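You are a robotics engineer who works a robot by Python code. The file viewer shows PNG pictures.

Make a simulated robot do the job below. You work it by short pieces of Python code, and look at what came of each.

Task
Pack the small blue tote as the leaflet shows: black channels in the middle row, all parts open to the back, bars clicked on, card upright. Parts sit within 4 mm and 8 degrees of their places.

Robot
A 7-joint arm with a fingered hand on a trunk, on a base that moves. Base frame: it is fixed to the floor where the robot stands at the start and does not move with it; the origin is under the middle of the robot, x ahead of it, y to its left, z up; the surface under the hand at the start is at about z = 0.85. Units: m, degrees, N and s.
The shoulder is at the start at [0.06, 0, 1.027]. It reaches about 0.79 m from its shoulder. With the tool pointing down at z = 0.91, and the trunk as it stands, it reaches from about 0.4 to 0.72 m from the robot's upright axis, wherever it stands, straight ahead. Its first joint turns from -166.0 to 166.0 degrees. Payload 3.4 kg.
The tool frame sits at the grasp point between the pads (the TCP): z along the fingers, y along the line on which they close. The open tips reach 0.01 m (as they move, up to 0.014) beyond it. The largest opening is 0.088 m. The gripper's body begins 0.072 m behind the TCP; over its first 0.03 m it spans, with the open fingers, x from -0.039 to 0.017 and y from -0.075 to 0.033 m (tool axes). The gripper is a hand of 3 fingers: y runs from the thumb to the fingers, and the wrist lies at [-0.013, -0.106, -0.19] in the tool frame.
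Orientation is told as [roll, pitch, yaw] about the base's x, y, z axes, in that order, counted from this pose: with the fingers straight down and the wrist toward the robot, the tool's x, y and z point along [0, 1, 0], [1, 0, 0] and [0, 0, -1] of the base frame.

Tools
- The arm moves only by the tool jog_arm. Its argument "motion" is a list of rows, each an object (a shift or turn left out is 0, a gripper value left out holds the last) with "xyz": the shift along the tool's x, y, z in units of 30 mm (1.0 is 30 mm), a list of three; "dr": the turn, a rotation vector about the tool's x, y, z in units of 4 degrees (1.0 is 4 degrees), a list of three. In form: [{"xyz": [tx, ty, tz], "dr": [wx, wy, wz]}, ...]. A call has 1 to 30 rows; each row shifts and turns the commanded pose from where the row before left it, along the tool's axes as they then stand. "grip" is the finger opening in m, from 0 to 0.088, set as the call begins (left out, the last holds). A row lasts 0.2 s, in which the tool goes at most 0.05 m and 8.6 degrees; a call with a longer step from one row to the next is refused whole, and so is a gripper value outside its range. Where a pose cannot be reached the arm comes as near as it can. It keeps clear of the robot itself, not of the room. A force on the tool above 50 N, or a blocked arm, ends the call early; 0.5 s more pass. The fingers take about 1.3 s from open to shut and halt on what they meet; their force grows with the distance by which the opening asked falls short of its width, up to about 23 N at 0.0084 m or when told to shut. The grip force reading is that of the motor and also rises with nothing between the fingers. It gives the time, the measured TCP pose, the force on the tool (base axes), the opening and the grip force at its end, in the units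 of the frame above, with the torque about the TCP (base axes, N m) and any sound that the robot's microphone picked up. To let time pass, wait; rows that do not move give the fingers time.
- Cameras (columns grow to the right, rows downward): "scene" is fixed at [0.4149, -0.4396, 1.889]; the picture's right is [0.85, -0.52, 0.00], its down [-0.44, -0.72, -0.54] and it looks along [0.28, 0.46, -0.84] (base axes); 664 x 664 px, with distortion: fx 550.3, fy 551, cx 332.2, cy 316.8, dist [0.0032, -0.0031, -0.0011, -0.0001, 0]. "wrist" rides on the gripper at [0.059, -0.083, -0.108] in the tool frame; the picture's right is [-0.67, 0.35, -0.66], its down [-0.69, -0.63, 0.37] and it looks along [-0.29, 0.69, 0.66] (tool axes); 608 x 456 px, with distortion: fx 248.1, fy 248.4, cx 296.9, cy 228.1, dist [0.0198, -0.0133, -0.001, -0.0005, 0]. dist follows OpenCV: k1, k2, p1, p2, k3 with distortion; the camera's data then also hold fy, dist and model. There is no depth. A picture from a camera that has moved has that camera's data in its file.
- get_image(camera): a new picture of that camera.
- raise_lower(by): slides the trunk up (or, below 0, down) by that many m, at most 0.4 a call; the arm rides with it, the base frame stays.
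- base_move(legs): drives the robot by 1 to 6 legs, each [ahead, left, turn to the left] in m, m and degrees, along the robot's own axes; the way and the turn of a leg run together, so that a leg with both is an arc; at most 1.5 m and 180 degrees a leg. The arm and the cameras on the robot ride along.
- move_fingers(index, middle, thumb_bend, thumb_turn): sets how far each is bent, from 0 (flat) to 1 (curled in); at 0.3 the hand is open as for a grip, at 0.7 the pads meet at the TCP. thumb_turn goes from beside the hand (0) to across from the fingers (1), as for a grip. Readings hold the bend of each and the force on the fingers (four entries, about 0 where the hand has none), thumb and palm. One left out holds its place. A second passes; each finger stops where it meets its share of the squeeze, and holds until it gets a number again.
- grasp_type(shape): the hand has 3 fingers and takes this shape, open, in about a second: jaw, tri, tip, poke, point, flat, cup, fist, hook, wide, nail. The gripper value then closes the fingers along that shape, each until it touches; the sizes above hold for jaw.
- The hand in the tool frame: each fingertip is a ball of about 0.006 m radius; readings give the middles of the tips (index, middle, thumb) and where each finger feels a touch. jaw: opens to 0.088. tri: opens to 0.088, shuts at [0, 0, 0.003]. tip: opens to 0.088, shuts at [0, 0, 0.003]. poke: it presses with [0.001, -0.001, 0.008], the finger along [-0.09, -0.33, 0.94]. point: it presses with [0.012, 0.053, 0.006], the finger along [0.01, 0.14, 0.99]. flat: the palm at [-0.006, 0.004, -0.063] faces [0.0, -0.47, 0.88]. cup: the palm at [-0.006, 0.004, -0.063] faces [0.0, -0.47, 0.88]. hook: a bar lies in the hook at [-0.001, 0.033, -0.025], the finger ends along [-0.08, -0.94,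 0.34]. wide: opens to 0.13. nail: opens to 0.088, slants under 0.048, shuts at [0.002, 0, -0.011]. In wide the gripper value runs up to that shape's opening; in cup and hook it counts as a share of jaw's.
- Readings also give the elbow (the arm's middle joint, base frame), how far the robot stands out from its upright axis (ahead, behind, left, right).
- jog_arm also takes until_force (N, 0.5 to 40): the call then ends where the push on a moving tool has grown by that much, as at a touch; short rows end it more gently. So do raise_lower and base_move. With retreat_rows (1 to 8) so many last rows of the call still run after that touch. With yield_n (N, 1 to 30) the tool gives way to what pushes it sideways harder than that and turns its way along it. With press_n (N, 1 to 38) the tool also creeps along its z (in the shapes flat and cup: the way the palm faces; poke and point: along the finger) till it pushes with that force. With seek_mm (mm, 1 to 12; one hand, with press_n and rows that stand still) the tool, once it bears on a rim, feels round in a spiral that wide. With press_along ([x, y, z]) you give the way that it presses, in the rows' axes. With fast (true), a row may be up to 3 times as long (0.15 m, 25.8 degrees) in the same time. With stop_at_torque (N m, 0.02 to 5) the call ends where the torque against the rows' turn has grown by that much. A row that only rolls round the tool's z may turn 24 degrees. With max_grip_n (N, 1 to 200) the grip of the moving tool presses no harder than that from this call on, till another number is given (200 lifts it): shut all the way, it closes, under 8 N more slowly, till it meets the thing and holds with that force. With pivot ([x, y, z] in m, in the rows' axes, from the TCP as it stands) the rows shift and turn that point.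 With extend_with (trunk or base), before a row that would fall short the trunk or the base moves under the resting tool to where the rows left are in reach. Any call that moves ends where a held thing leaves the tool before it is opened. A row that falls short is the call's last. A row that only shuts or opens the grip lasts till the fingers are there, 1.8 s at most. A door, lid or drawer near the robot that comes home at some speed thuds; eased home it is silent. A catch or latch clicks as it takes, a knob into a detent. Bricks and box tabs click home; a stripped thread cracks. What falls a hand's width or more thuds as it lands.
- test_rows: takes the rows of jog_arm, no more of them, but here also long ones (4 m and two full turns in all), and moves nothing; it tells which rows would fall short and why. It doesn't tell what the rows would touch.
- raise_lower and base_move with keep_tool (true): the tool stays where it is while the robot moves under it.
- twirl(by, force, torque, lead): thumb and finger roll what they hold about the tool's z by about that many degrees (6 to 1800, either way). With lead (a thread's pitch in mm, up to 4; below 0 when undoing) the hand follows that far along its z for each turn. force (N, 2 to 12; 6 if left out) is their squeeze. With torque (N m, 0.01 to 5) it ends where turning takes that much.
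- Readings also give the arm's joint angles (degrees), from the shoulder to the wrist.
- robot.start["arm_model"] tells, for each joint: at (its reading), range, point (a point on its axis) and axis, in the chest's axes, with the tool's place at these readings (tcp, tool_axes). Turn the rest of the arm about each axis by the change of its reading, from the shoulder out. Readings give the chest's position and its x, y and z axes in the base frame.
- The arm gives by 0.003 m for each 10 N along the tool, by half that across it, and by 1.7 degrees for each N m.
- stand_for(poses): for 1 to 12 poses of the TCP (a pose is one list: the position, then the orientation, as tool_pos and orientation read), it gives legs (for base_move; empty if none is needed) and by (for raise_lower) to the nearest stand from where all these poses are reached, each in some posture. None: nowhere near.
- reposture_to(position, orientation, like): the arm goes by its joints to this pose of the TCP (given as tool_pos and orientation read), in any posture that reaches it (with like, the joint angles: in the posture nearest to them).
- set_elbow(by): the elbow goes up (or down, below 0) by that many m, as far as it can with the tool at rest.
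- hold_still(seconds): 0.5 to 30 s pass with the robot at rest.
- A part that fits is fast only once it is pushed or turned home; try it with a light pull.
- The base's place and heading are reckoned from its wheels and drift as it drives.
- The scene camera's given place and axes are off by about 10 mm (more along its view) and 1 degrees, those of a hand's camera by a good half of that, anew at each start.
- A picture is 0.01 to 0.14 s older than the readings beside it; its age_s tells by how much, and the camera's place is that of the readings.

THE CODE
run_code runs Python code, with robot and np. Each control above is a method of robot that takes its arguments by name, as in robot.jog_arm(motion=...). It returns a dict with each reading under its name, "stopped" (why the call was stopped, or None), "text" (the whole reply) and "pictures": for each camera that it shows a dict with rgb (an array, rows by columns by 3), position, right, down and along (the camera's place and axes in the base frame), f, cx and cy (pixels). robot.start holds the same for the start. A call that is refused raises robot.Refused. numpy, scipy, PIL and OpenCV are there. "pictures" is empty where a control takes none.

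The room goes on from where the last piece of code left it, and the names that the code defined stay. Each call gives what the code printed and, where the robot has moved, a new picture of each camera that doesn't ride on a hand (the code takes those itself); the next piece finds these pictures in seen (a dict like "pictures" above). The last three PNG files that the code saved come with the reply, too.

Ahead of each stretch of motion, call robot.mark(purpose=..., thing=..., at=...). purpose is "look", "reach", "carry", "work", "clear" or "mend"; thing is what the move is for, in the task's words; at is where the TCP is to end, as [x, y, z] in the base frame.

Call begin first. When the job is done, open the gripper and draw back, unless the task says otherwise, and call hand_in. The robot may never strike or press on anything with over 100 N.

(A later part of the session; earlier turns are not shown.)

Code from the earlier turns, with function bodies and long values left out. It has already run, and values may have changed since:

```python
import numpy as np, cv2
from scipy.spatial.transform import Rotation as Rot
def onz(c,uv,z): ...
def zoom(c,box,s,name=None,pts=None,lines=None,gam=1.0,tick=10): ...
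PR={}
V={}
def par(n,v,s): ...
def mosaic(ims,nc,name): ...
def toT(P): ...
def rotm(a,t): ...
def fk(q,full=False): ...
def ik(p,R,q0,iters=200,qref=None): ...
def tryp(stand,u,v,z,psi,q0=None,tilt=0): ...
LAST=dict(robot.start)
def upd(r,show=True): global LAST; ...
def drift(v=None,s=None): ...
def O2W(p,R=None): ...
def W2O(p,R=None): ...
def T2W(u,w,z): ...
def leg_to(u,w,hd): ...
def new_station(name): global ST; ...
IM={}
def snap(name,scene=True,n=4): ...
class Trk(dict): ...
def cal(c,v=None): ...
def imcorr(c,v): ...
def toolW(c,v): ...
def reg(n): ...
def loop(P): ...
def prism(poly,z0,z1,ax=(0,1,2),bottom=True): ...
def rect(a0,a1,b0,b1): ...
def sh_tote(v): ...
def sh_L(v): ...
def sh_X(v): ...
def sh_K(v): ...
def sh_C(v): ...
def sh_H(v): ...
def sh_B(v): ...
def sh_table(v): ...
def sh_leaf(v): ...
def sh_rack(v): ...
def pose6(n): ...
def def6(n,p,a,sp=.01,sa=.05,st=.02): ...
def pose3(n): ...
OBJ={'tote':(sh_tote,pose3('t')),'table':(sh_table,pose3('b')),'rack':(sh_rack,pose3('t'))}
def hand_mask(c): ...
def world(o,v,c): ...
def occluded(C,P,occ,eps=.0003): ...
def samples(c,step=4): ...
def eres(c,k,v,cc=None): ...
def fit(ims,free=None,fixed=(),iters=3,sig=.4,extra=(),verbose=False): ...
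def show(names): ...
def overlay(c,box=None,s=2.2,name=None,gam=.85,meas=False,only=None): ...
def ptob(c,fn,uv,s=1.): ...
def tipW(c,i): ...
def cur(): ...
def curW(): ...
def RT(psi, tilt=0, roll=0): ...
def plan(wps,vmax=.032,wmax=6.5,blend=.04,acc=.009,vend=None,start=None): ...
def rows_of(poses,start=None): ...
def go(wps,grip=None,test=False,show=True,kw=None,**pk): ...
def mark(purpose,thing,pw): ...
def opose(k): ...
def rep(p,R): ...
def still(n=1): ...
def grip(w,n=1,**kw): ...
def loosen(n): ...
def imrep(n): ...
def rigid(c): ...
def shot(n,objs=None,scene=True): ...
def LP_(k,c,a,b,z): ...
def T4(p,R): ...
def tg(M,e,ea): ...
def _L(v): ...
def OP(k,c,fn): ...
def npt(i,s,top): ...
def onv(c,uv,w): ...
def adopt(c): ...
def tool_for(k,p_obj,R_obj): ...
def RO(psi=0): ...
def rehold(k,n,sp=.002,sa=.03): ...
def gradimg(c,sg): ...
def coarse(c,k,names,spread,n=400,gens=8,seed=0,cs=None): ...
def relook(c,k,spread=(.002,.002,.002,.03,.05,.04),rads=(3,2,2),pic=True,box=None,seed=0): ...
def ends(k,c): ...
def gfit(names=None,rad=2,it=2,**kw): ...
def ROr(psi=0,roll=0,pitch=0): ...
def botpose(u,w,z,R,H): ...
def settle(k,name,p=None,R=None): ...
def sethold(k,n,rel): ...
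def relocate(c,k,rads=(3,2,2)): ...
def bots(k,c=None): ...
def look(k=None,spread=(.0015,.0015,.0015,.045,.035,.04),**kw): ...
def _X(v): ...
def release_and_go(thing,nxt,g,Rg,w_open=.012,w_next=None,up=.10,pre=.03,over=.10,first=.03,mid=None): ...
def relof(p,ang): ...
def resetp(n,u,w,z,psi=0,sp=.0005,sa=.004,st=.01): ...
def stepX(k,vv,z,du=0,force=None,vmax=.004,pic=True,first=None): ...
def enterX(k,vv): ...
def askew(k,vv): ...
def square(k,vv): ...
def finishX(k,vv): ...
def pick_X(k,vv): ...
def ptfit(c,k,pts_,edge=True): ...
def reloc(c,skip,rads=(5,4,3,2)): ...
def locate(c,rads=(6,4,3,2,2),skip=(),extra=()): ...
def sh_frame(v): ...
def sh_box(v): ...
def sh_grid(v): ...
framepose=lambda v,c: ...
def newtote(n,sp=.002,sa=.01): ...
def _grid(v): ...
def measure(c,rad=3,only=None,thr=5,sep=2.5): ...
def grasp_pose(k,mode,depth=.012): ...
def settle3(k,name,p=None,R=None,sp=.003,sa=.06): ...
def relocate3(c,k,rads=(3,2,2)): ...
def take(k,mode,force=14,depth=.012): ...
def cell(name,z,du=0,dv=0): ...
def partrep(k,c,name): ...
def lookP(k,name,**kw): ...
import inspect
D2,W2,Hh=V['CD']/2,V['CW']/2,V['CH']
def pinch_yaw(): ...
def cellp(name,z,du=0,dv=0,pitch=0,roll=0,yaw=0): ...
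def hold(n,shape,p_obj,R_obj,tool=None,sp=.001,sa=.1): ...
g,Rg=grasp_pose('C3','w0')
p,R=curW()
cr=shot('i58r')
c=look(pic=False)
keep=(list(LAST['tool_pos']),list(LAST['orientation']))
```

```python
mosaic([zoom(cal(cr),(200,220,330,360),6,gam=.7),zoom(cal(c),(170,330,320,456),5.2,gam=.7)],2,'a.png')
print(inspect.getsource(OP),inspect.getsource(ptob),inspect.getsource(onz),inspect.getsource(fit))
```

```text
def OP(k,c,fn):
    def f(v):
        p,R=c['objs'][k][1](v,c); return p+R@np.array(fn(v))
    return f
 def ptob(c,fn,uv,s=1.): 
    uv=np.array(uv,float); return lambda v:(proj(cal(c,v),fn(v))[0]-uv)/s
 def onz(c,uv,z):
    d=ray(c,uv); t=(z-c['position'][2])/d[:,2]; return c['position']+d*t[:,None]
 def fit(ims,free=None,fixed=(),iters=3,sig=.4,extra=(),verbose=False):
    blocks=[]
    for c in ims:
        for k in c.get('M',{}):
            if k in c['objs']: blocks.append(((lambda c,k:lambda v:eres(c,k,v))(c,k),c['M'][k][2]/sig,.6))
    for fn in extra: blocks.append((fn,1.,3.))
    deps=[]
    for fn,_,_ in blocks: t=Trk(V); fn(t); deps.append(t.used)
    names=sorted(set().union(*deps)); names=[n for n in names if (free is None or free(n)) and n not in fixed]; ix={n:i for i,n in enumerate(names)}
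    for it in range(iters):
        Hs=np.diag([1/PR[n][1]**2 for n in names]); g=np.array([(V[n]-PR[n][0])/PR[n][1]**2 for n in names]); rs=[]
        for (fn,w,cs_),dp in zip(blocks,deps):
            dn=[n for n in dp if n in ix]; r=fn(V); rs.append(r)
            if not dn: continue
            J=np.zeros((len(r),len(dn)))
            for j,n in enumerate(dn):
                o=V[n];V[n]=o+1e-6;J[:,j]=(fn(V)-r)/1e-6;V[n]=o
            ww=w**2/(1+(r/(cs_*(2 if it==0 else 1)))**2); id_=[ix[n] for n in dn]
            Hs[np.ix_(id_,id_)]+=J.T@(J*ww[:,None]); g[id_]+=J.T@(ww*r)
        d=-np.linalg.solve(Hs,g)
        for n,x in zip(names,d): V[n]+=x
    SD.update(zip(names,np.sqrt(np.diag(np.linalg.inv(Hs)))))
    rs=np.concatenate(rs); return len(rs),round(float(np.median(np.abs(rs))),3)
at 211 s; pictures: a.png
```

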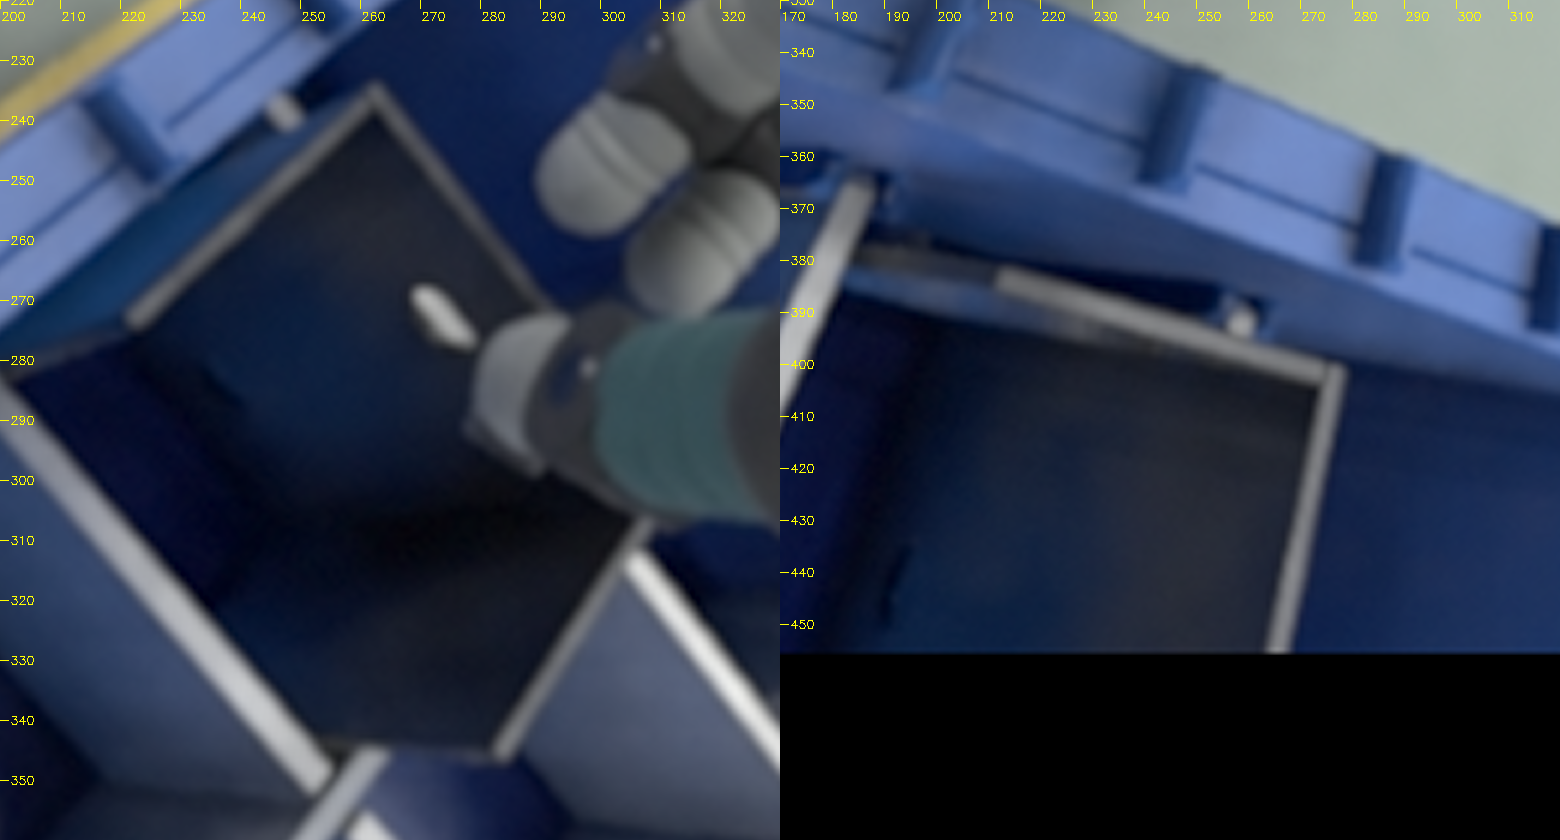

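```python
def standfit(k,name,obs,sp=.004):
    """obs: [(image,obj_pt,uv)] for a standing part"""
    ex=[]
    for im,q,uv in obs:
        im['objs'][k]=OBJ[k]; ex.append(ptob(im,OP(k,im,(lambda q:lambda v:q)(q)),uv,.7))
    fit([],free=lambda m:m.startswith(name),extra=ex,iters=6); print([f(V).round(1) for f in ex]); print(k,*rep(*opose(k)))
standfit('C1','C1f',[(cr,(-D2,-W2,Hh),(262.3,233.7)),(cr,(D2,-W2+.001,Hh),(222,274)),(cr,(D2,W2-.001,Hh),(283.3,346.5)),(c,(-D2,-W2,Hh),(278.7,400)),(c,(D2,-W2+.001,Hh),(211.7,383.3))])
for im,uvs in ((cr,[(262.3,233.7),(222,274),(283.3,346.5)]),(c,[(278.7,400),(211.7,383.3)])):
    print((toT(onz(cal(im),np.array(uvs),T2W(0,0,.095)[2]))*1000).round(1))
print([ (k,round(V[k],4)) for k in V if k.startswith('C1f')])
```

```text
[array([1.4, 0.9]), array([0.5, 1.3]), array([0.6, 0.2]), array([ 0. , -0.8]), array([ 0.6, -1.3])]
C1 [   1.4 -100.8    4.6] [-0.    0.01  0.97]
[[ -16.8 -130.8   95. ]
 [  20.7 -128.9   95. ]
 [  20.1  -72.9   95. ]]
[[ -17.2 -129.9   95. ]
 [  20.9 -128.1   95. ]]
[('C1fx', np.float64(0.6283)), ('C1fy', np.float64(0.1351)), ('C1fz', np.float64(0.8535)), ('C1fa', np.float64(0.2102)), ('C1fp', np.float64(-0.0001)), ('C1fq', np.float64(0.0001))]
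at 211 s; pictures: none, as the robot has not moved
```

```python
take('C3','w0',force=12,depth=.013)
p,R=curW()
pe,Re=tool_for('C3',*cell('M3',0.122,.004))
mark('carry','black channel',tool_for('C3',*cell('M3',0.005))[0])
wps=[(p+[0,0,.125],R),(pe+[0,0,.003],Re),(pe,Re)][:1]+[(pe,Re)]
go(wps,test=True,blend=.015,wmax=7)
go(wps,blend=.015,wmax=7)
c=lookP('C3','M3',search=True,spread=(.0005,.0005,.0005,.1,.07,.03),sp=.0008,sa=.1)
```

```text
t 212.0 pos [0.64, 0.0325, 0.9271] ori [-0.2, 0.2, -90.4] F [0.2, 0.5, 1.0] T [-0.02, 0.01, 0.01] w 0.019 gf 0.1 q [16.3, 37.6, -26.4, 97.7, -31.1, 35.7, 89.4]  
   {"joints allow a turn about the tool's z of": [90.0, -180.0]}
   rows 5 err mm [ 0.1 -2.3  0.9] deg [0.2  0.18 0.19] T-frame [  -3.2 -198.4   78.3]
t 213.4 pos [0.64, 0.0338, 0.9269] ori [-0.2, 0.2, -90.4] F [0.3, 0.1, 0.7] T [-0.04, 0.0, -0.03] w 0.0001 gf 11.7 q [16.3, 37.7, -26.4, 97.8, -31.1, 35.6, 89.4]  
   {'mean force': [0.23, 0.29, -0.1], 'touch': [[0.0045, 0.0013, 0.0035], [-0.0098, 0.0011, 0.0037], [0.0001, -0.002, 0.0018]], "joints allow a turn about the tool's z of": [90.0, -180.0]}
   tips [[0.0055, 0.0055, 0.0029], [-0.0086, 0.0054, 0.0041], [0.0004, -0.0061, 0.0019]] [4.4, 4.3, 0.0, 0.1, 8.5, 0.0]
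22 every row is in reach
fingertips at the last pose, as now bent (base frame): [[0.601, 0.197, 1.045], [0.604, 0.183, 1.044], [0.592, 0.19, 1.046]]
t 219.1 pos [0.5969, 0.193, 1.0491] ori [-0.1, 0.2, 11.2] F [-0.5, -0.8, -2.1] T [0.0, 0.04, 0.01] w 0.0001 gf 11.8 q [17.1, -3.3, -27.4, 123.9, 40.1, 38.4, -72.5]  
   {'touch': [[0.0055, 0.0014, 0.0032], [-0.0108, 0.0012, 0.0035], [-0.0008, -0.0018, 0.0029]], "joints allow a turn about the tool's z of": [20.0, -160.0]}
   rows 22 err mm [-1.6  1.7  0.3] deg [ 0.08  0.02 -0.18] T-frame [-14.3 -32.6 200.3]
i60 (1068, 0.242) i60 dt [ 0.1  -0.81  0.25] dr [0.1  0.01 0.04]
   C3 [ -6.5 -36.6 120.1] [-1.32  7.73 -5.15] in hand [-2.   7.9 79.6] sd [0.1 0.3 0.4]
   inliers 0.75
   good 0.76 [7.3, 4.8, 0.0, 0.0, 11.8, 0.0]
   C3 in M3 offset mm [ -6.4  -2.  120.1] angles [-1.3  7.7 -5.1]
at 219 s; pictures: scene, a.png
```

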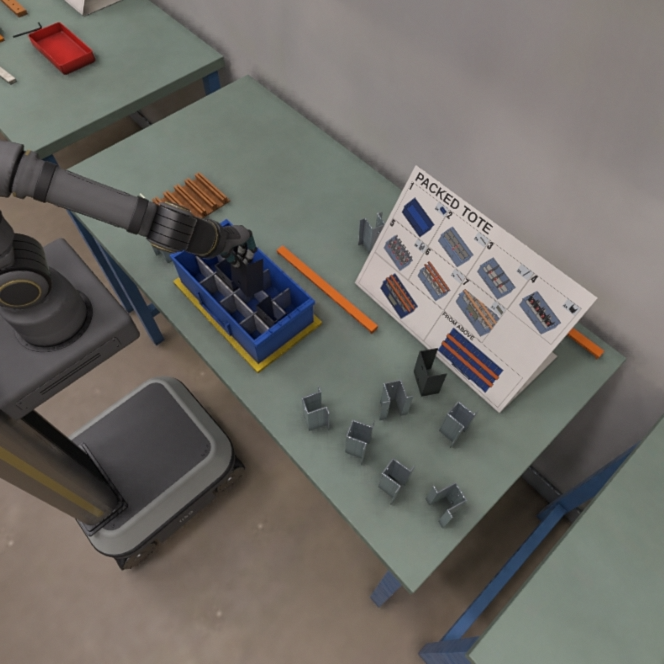

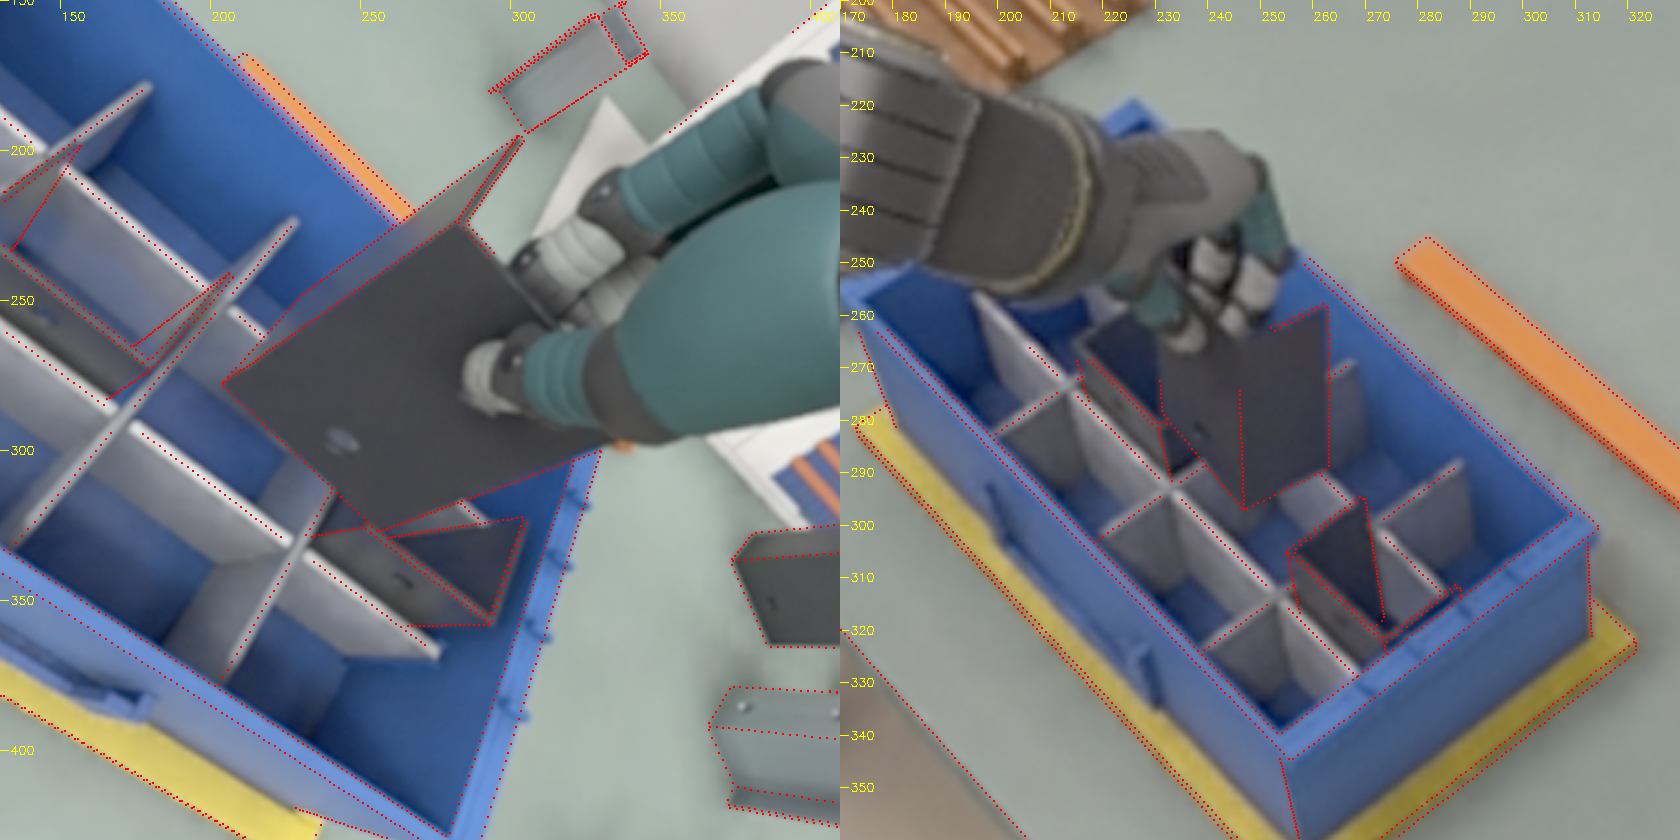

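```python
wps=[tool_for('C3',*cellp('M3',0.108,0,0,1.5)),tool_for('C3',*cellp('M3',0.075,0,0,1.5))]
go(wps,test=True,vmax=.012,wmax=3,blend=.008,acc=.005)
go(wps,vmax=.012,wmax=3,blend=.008,acc=.005)
c=lookP('C3','M3',search=True,spread=(.0003,.0003,.0003,.04,.03,.015),sp=.0006,sa=.05)
```

```text
8 every row is in reach
fingertips at the last pose, as now bent (base frame): [[0.599, 0.196, 0.999], [0.602, 0.182, 0.998], [0.591, 0.189, 0.998]]
t 221.1 pos [0.5945, 0.1885, 1.0027] ori [0.4, -6.2, 16.3] F [0.9, -0.3, -1.6] T [-0.03, 0.02, 0.02] w 0.0001 gf 11.6 q [19.0, 4.0, -31.3, 129.3, 66.2, 40.4, -105.4]  
   {'touch': [[0.0047, 0.0017, 0.0038], [-0.0105, 0.0013, 0.0026], [-0.0011, -0.0021, 0.0042]], "joints allow a turn about the tool's z of": [30.0, -180.0]}
   rows 8 err mm [-0.7 -1.6  0.5] deg [-0.32 -0.14  0.04] T-frame [-17.5 -36.5 153.9]
i61 (992, 0.262) i61 dt [ 0.12  0.2  -0.49] dr [0.05 0.05 0.04]
   C3 [ -1.3 -36.2  75. ] [-0.48  2.24  0.34] in hand [-2.1  6.8 79.6] sd [0.2 0.4 0.5]
   inliers 0.53
score 0.518
i61 (1006, 0.284) C3 [-10.9 -35.1  74.4] [0.28 9.32 0.1 ] in hand [-0.2 -2.7 79.2]
i61 dt [ 0.12  0.21 -0.5 ] dr [0.05 0.05 0.04]
   good 0.57 [7.0, 4.8, 0.0, 0.1, 11.7, 0.0]
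   C3 in M3 offset mm [-10.8  -0.5  74.4] angles [0.3 9.3 0.1]
at 221 s; pictures: scene, a.png
```

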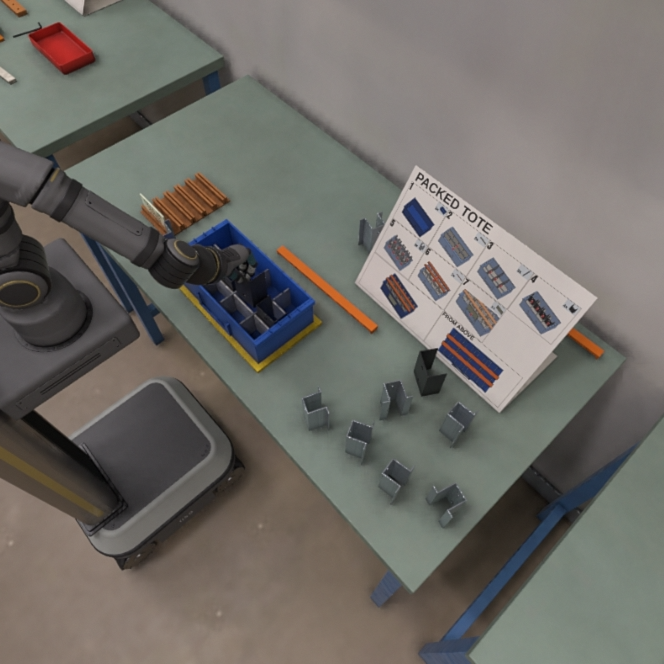

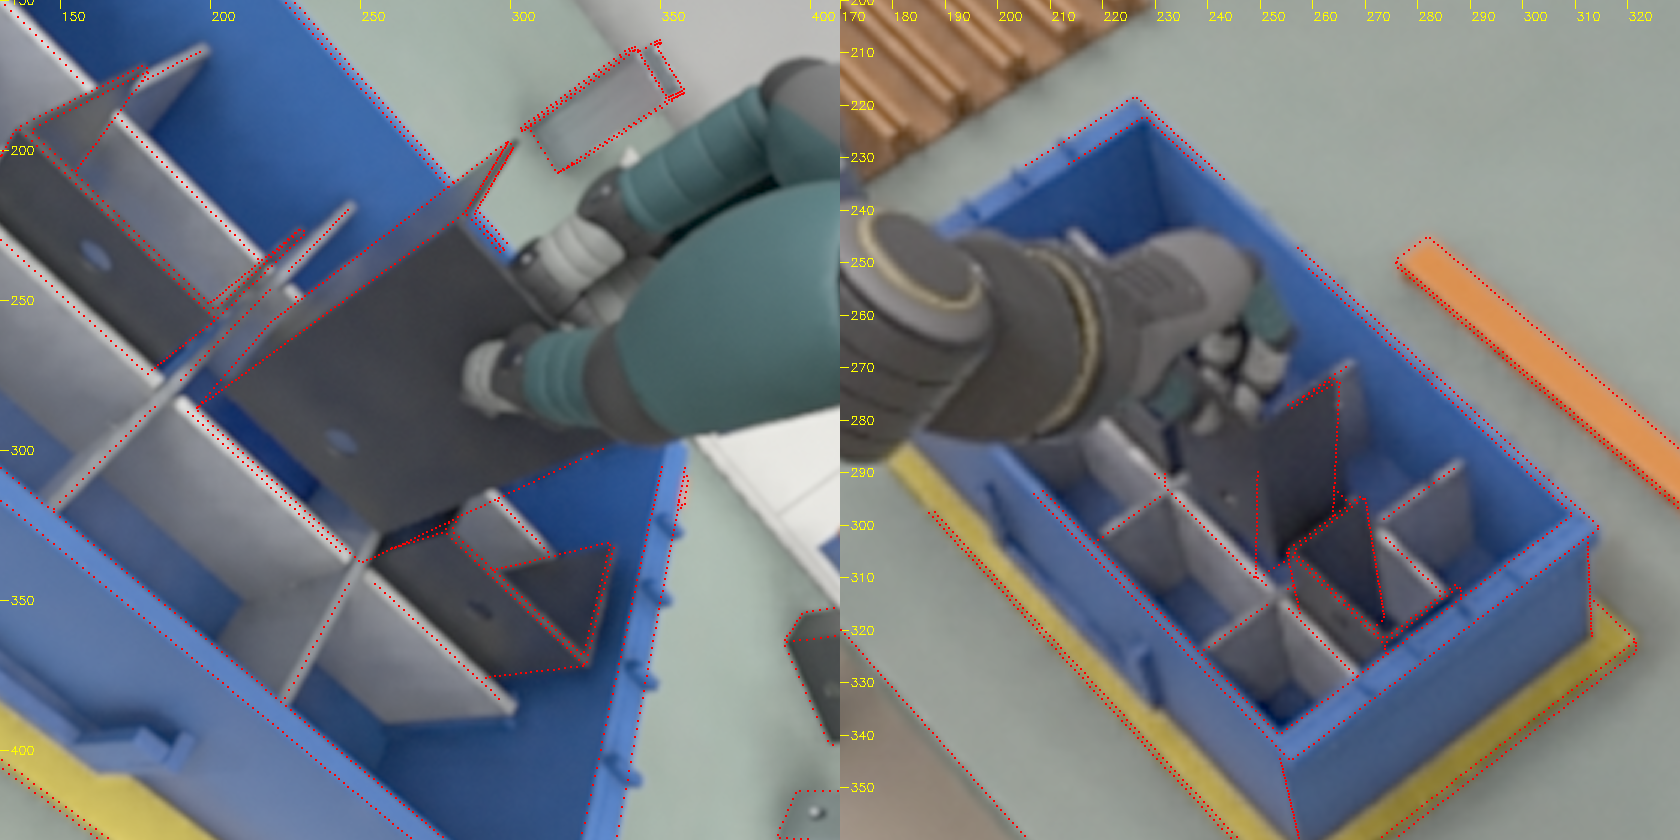

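```python
def refit(c,k,name,rads=(2,2),sp=.0005,sa=.02,reset=True):
    n=c['nm']; s=IM[n+'_s']
    if reset:
        for a,sg in zip('xyzapq',[sp]*3+[sa]*3): V['h'+n+'_'+a]=0.; PR['h'+n+'_'+a]=(0.,sg)
    for rad in rads:
        measure(c,rad); measure(s,1.5,only=[k]); o=fit([c,s],free=lambda m:m.startswith(n+'.') or m.startswith('h'+n+'_'))
    adopt(c); partrep(k,c,name)
    mosaic([overlay(c,(130,150,410,430),3,gam=.6),overlay(s,(170,200,330,360),5.25,gam=.6)],2,'a.png')
refit(c,'C3','M3')
```

```text
C3 in M3 offset mm [-1.  -1.6 75. ] angles [-0.5  2.1  0.3]
at 221 s; pictures: a.png
```

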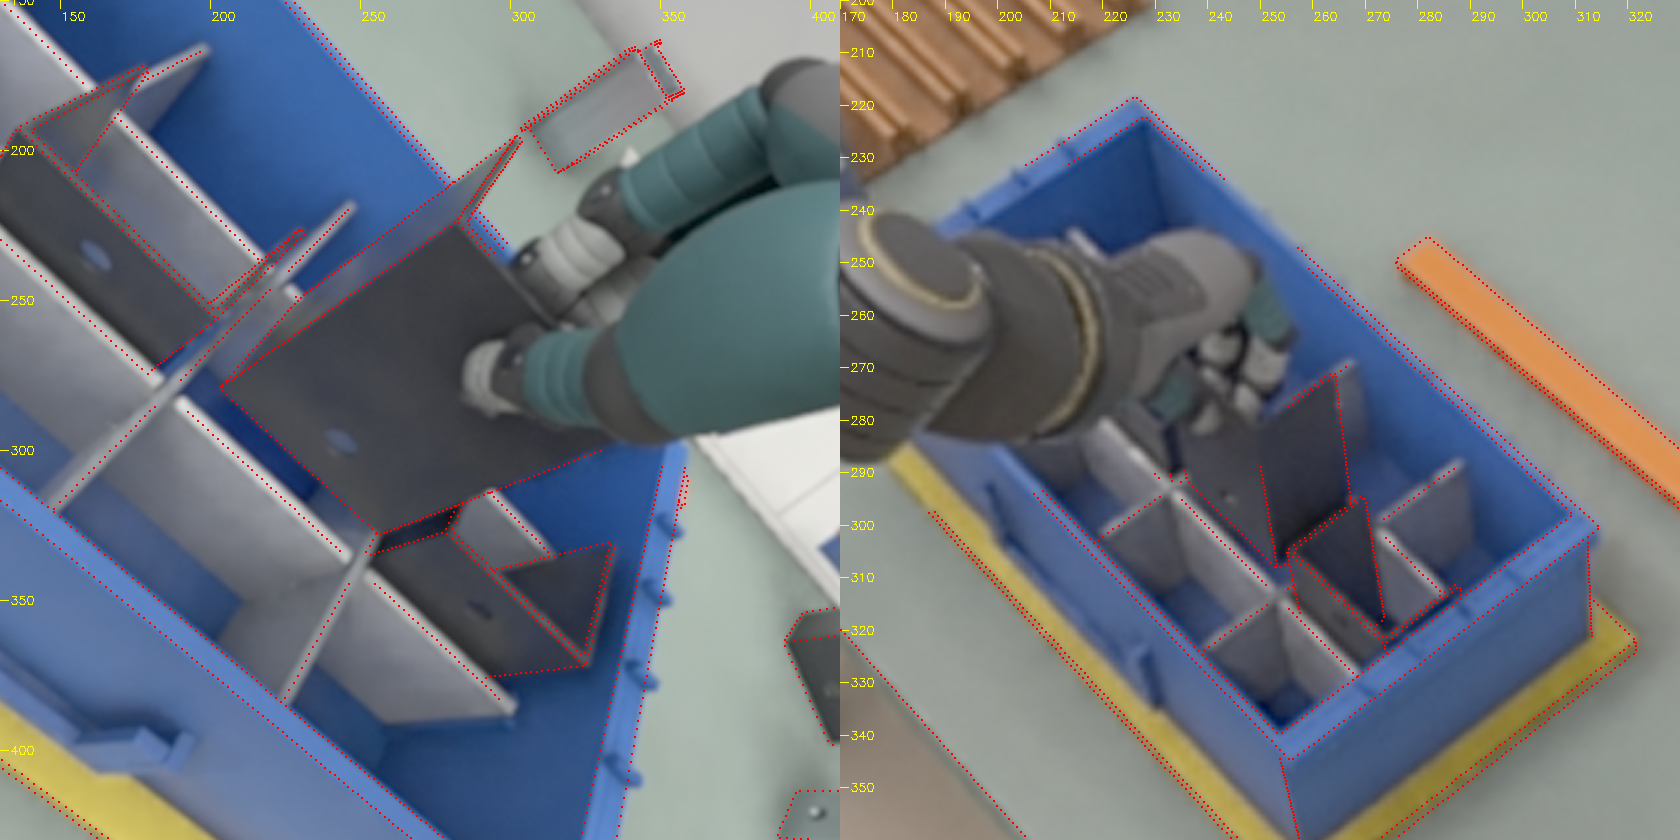

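```python
go([tool_for('C3',*cellp('M3',0.068,0,0,1.)),tool_for('C3',*cellp('M3',0.018,0,0,1.))],vmax=.0048,blend=.003,kw=dict(until_force=3))
c=lookP('C3','M3',sp=.0004,sa=.015,rads=(2,2))
```

```text
t 224.3 pos [0.5965, 0.1883, 0.9443] ori [1.0, -7.6, 15.8] F [0.1, -0.8, -2.1] T [-0.04, -0.01, 0.0] w 0.0001 gf 12.2 q [22.4, 15.2, -29.3, 131.6, 85.9, 42.5, -125.7]  
   {'touch': [[0.0043, 0.0022, 0.003], [-0.01, 0.0016, 0.0028], [-0.001, -0.002, 0.0043]], "joints allow a turn about the tool's z of": [40.0, -180.0]}
   rows 13 err mm [ 1.9 -1.7 -0.7] deg [ 0.23 -0.27 -0.17] T-frame [-15.6 -37.1  95.5]
i62 (1010, 0.305) i62 dt [-0.83  0.33 -0.05] dr [-0.    0.06  0.04]
   C3 [  1.4 -35.7  16.9] [0.47 0.53 0.  ] in hand [-1.7  7.3 79.6] sd [0.2 0.3 0.4]
   good 0.45 [7.0, 4.6, 0.1, 0.0, 11.6, 0.1]
   C3 in M3 offset mm [ 1.5 -1.1 16.9] angles [0.5 0.5 0. ]
at 224 s; pictures: scene, a.png
```

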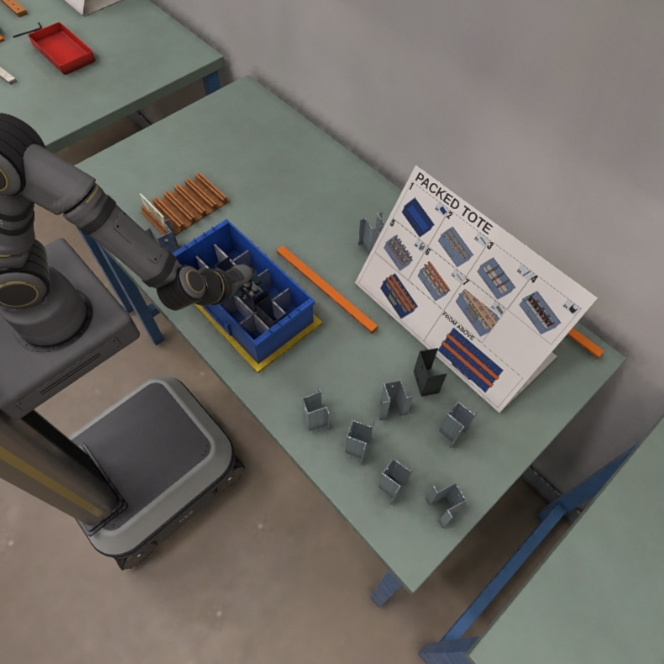

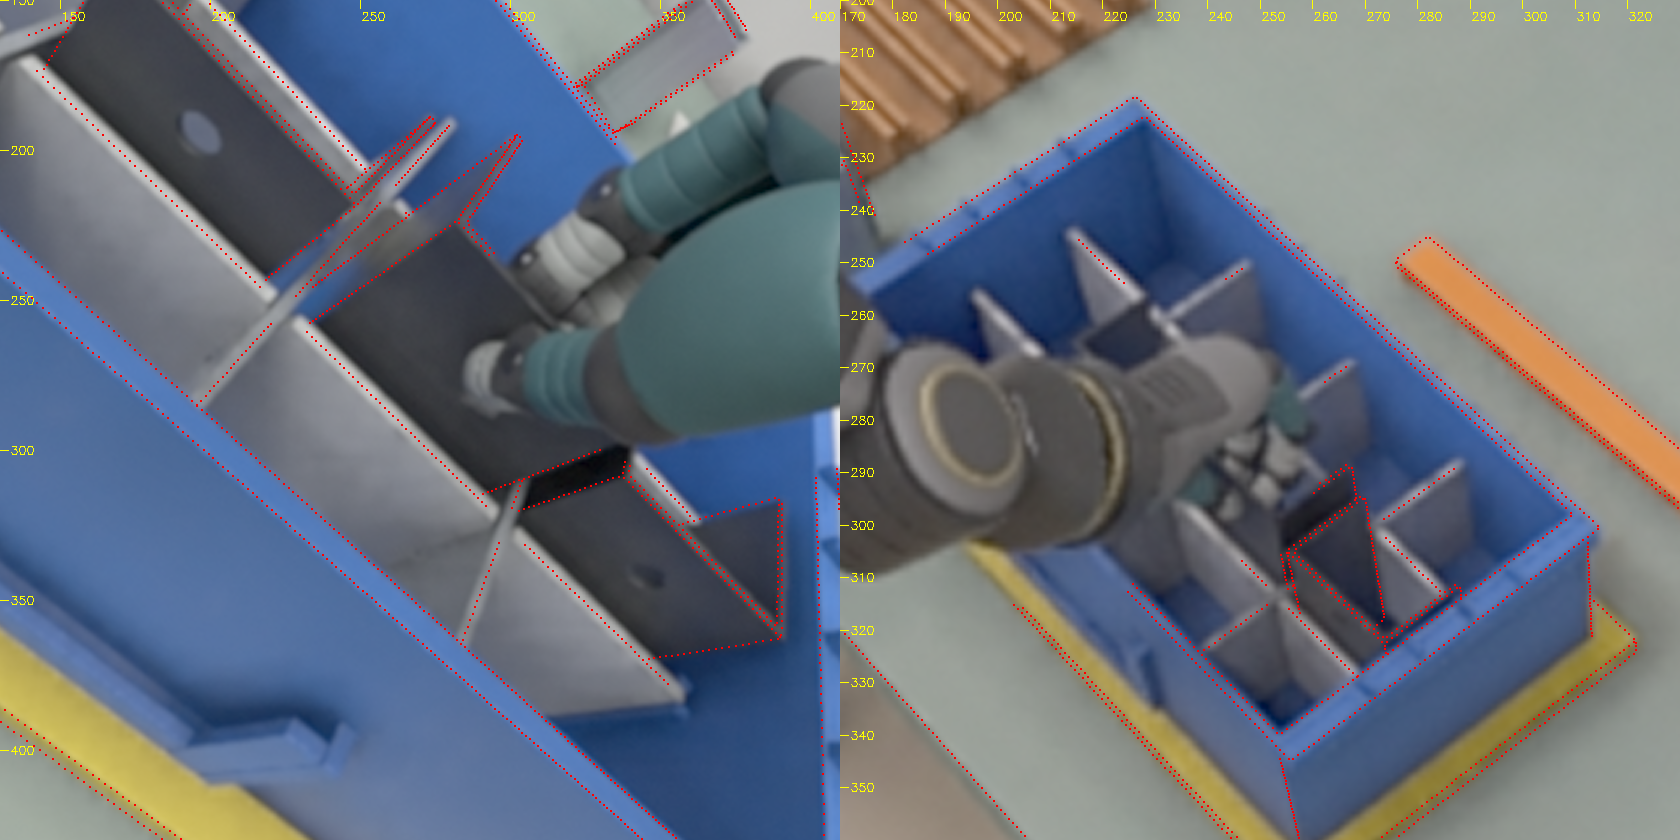

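```python
go([tool_for('C3',*cellp('M3',0.002,-.0005,0,.5))],vmax=.003,kw=dict(until_force=3))
c=lookP('C3','M3',sp=.0004,sa=.015,rads=(2,2))
```

```text
t 226.3 pos [0.5926, 0.1909, 0.932] ori [0.3, -7.4, 15.8] F [0.2, 0.2, -0.6] T [-0.01, 0.02, -0.01] w 0.0001 gf 12.4 q [25.2, 16.1, -26.1, 132.9, 89.2, 41.3, -130.2] STOP stopped in row 6: the force on the tool changed by as much as was asked; the commanded pose now lies on the row's line, as far along as the tool got
   {'touch': [[0.0037, 0.0009, 0.0012], [-0.0102, 0.0013, 0.0035], [-0.0019, -0.0026, 0.003]], "joints allow a turn about the tool's z of": [40.0, -180.0], 'stopped in row 6': "the force on the tool changed by as much as was asked; the commanded pose now lies on the row's line, as far along as the tool got"}
   rows 6 err mm [-0.8  1.2  3.2] deg [-0.31  0.09 -0.13] T-frame [-18.9 -33.8  83.2]
i63 (1019, 0.257) i63 dt [-0.38  0.53 -0.44] dr [-0.03  0.02  0.06]
   C3 [ -1.4 -32.3   5.3] [ 0.95  0.47 -0.04] in hand [-0.2  7.6 79.6] sd [0.2 0.3 0.3]
   good 0.40 [8.1, 4.4, 0.0, 0.0, 12.2, 0.0]
   C3 in M3 offset mm [-1.3  2.3  5.3] angles [ 1.   0.5 -0. ]
at 226 s; pictures: scene, a.png
```

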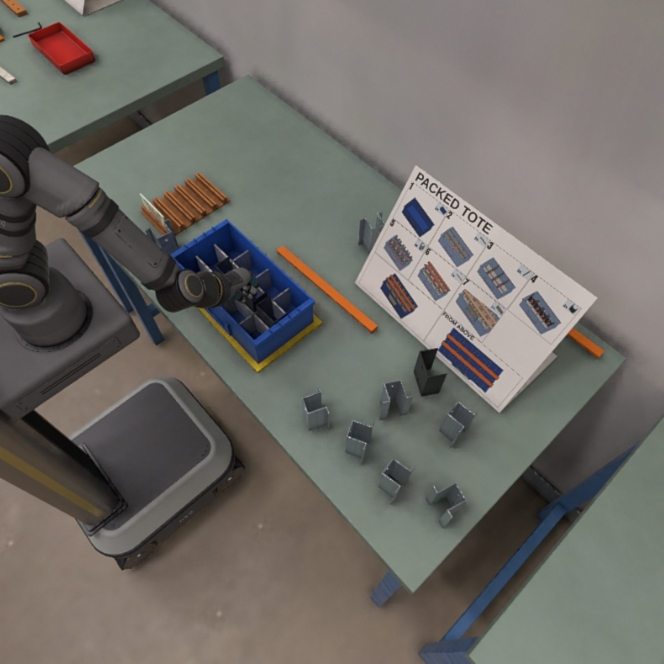

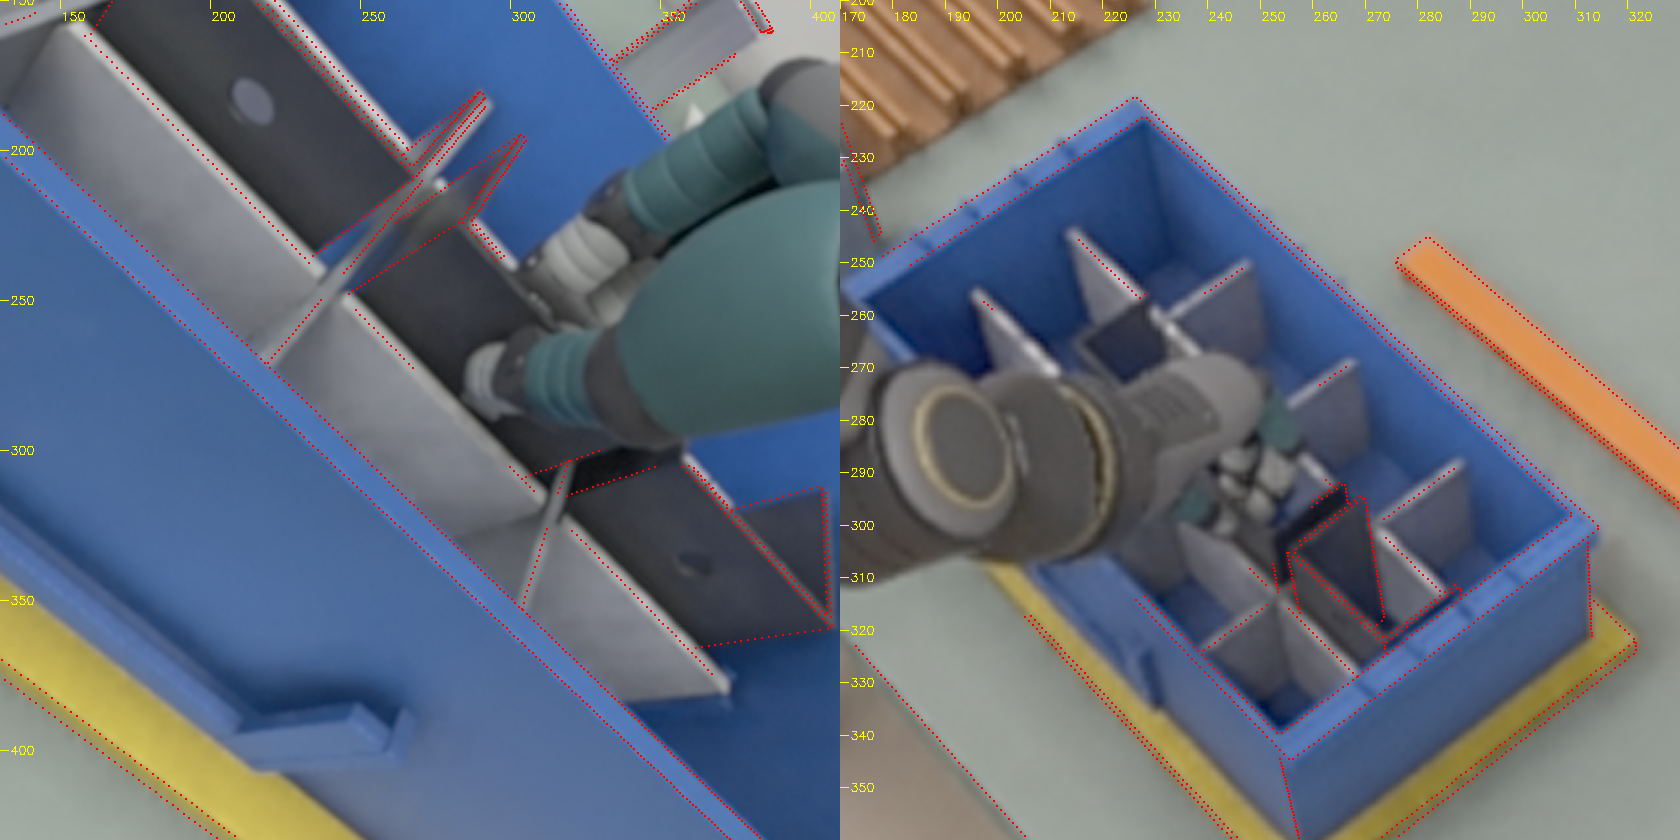

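```python
settle3('C3','C3f',*cell('M3',0.005,-.001,.002))
p,R=curW()
mark('clear','black channel',p+[0,0,.03])
grip(.012)
go([(p+[0,0,.03],R)],vmax=.012,acc=.006,vend=.012,show=False)
cr=shot('i63r')
g,Rg=grasp_pose('C4','w0'); print(rep(g,Rg))
mark('reach','black channel',g)
go([(p+[0,0,.07],R),(T2W(.06,-.045,.165),RT(-20))],blend=.025,grip=.02)
c=look(pic=False)
keep=(list(LAST['tool_pos']),list(LAST['orientation']))
locate(cr,rads=(3,2,2),extra=('C3f',)); print(rep(*opose('C3')))
LAST['tool_pos'],LAST['orientation']=keep
leg=leg_to(-.372,-.17,0); print(leg)
mosaic([overlay(c,(130,150,410,430),3,gam=.6),overlay(cr,(130,150,410,430),3,gam=.6)],2,'a.png')
```

```text
t 227.7 pos [0.5926, 0.191, 0.9323] ori [0.3, -7.4, 15.8] F [0.2, -0.2, 1.8] T [-0.05, -0.02, -0.03] w 0.0136 gf 0.0 q [25.2, 16.1, -26.1, 132.9, 89.2, 41.3, -130.1]  
   {'mean force': [-0.13, -0.02, -0.04], "joints allow a turn about the tool's z of": [40.0, -180.0]}
   tips [[0.0053, 0.0124, 0.0032], [-0.0098, 0.0125, 0.0032], [-0.0004, -0.0129, 0.0023]] [0.0, 0.0, 0.0, 0.0, 0.0, 0.0]
(array([ 137.9, -392. ,   78.3]), array([180.  ,   0.  ,  58.62]))
t 231.3 pos [0.6735, 0.1963, 1.0114] ori [0.3, -0.1, -8.7] F [0.5, -0.1, -0.9] T [0.0, 0.0, 0.02] w 0.0212 gf 0.0 q [6.4, 11.0, -28.5, 116.4, 38.2, 21.6, -44.7]  
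   {"joints allow a turn about the tool's z of": [0.0, -140.0]}
   rows 9 err mm [ 1.3  1.1 -2.4] deg [ 0.28 -0.14  0.11] T-frame [ 61.5 -44.2 162.6]
i64 (982, 0.252) i64 dt [0.51 0.42 0.8 ] dr [-0.04  0.01 -0.  ]
(1030, 0.31) i63r dt [ 0.  -0.  -0.6] dr [ 0.06 -0.02  0.  ]
A2_x=2.49(0.44) A2_y=6.48(0.71) A2_a=-0.09(0.08)
(array([ -1.8, -33.2,   5.1]), array([ 0.02,  0.  , -0.1 ]))
[0.02114836514977674, -0.34119533579955746, 0.06738136035333803]
at 231 s; pictures: scene, a.png
```

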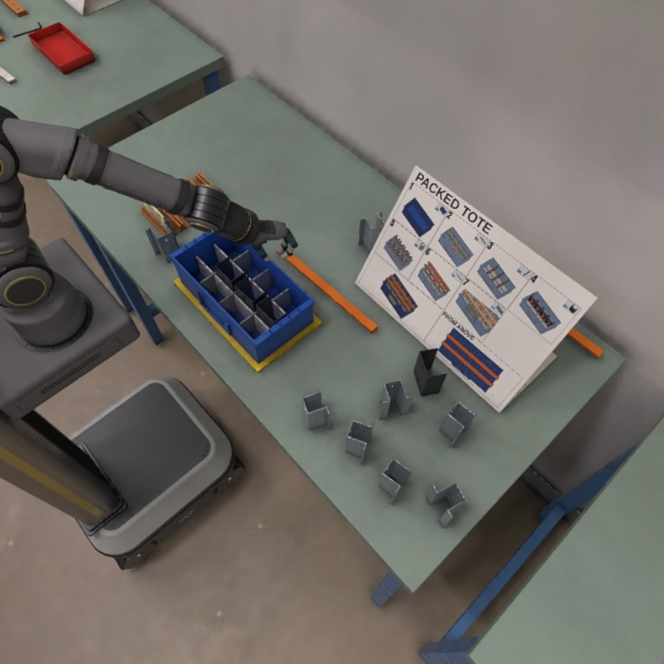

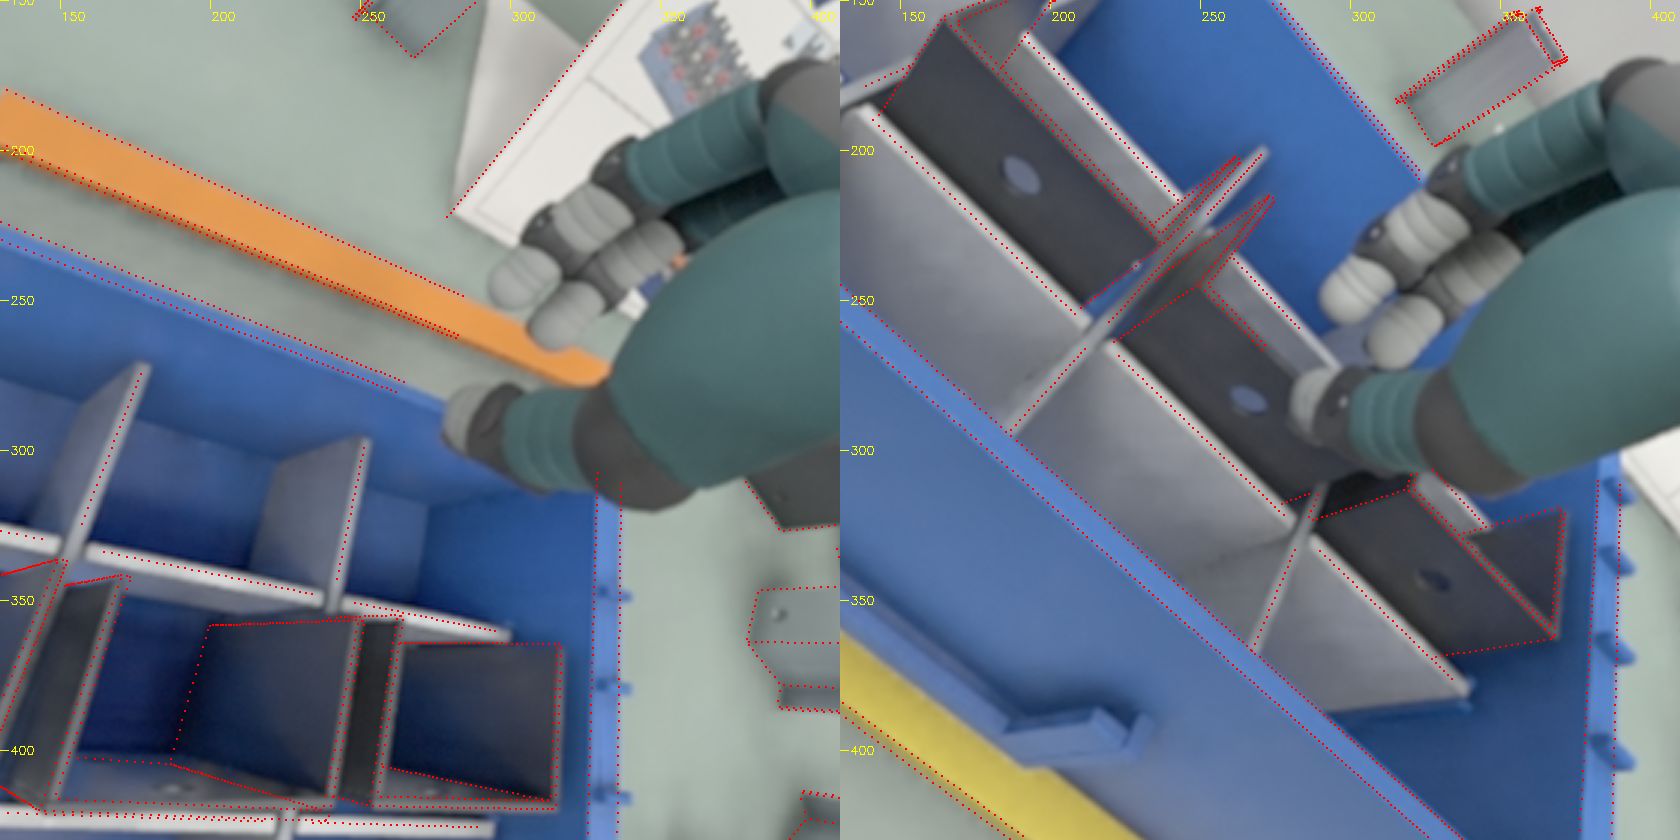

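```python
for rad in (2,2,1.5):
    measure(c,rad); measure(cr,rad); o=fit([c,cr],free=lambda m:m.startswith(('C1f','C2f','C3f','i64.','i63r.')))
for k,nm in (('C2','M2'),('C3','M3'),('C1','M4')): partrep(k,c,nm)
adopt(c)
overlay(c,(40,300,360,456),5,name='b.png',gam=.6)
r=upd(robot.base_move(legs=[leg]))
new_station('B')
c=shot('i65'); locate(c,rads=(8,6,4,3,2,2))
overlay(c,None,2,name='a.png')
```

```text
C2 in M2 offset mm [-0.9  1.1  5.2] angles [-0.  -0.   0.2]
   C3 in M3 offset mm [-0.9  1.6  5.1] angles [ 0.  -0.   1.1]
   C1 in M4 offset mm [1.8 2.4 5.2] angles [ 0.  -0.1  0.9]
t 233.6 pos [0.7583, -0.1332, 1.0123] ori [0.3, -0.2, -9.0] F [-0.1, -0.3, 0.2] T [0.01, -0.02, 0.01] w 0.0212 gf 0.0 q [6.5, 11.1, -28.4, 116.3, 38.5, 21.6, -44.9]  
(497, 0.317) i65 dt [ 0.   -0.    0.08] dr [-0.03  0.06  0.  ]
B_x=3.43(0.46) B_y=2.98(0.88) B_a=0.00(0.09)
at 234 s; pictures: scene, b.png, a.png
```

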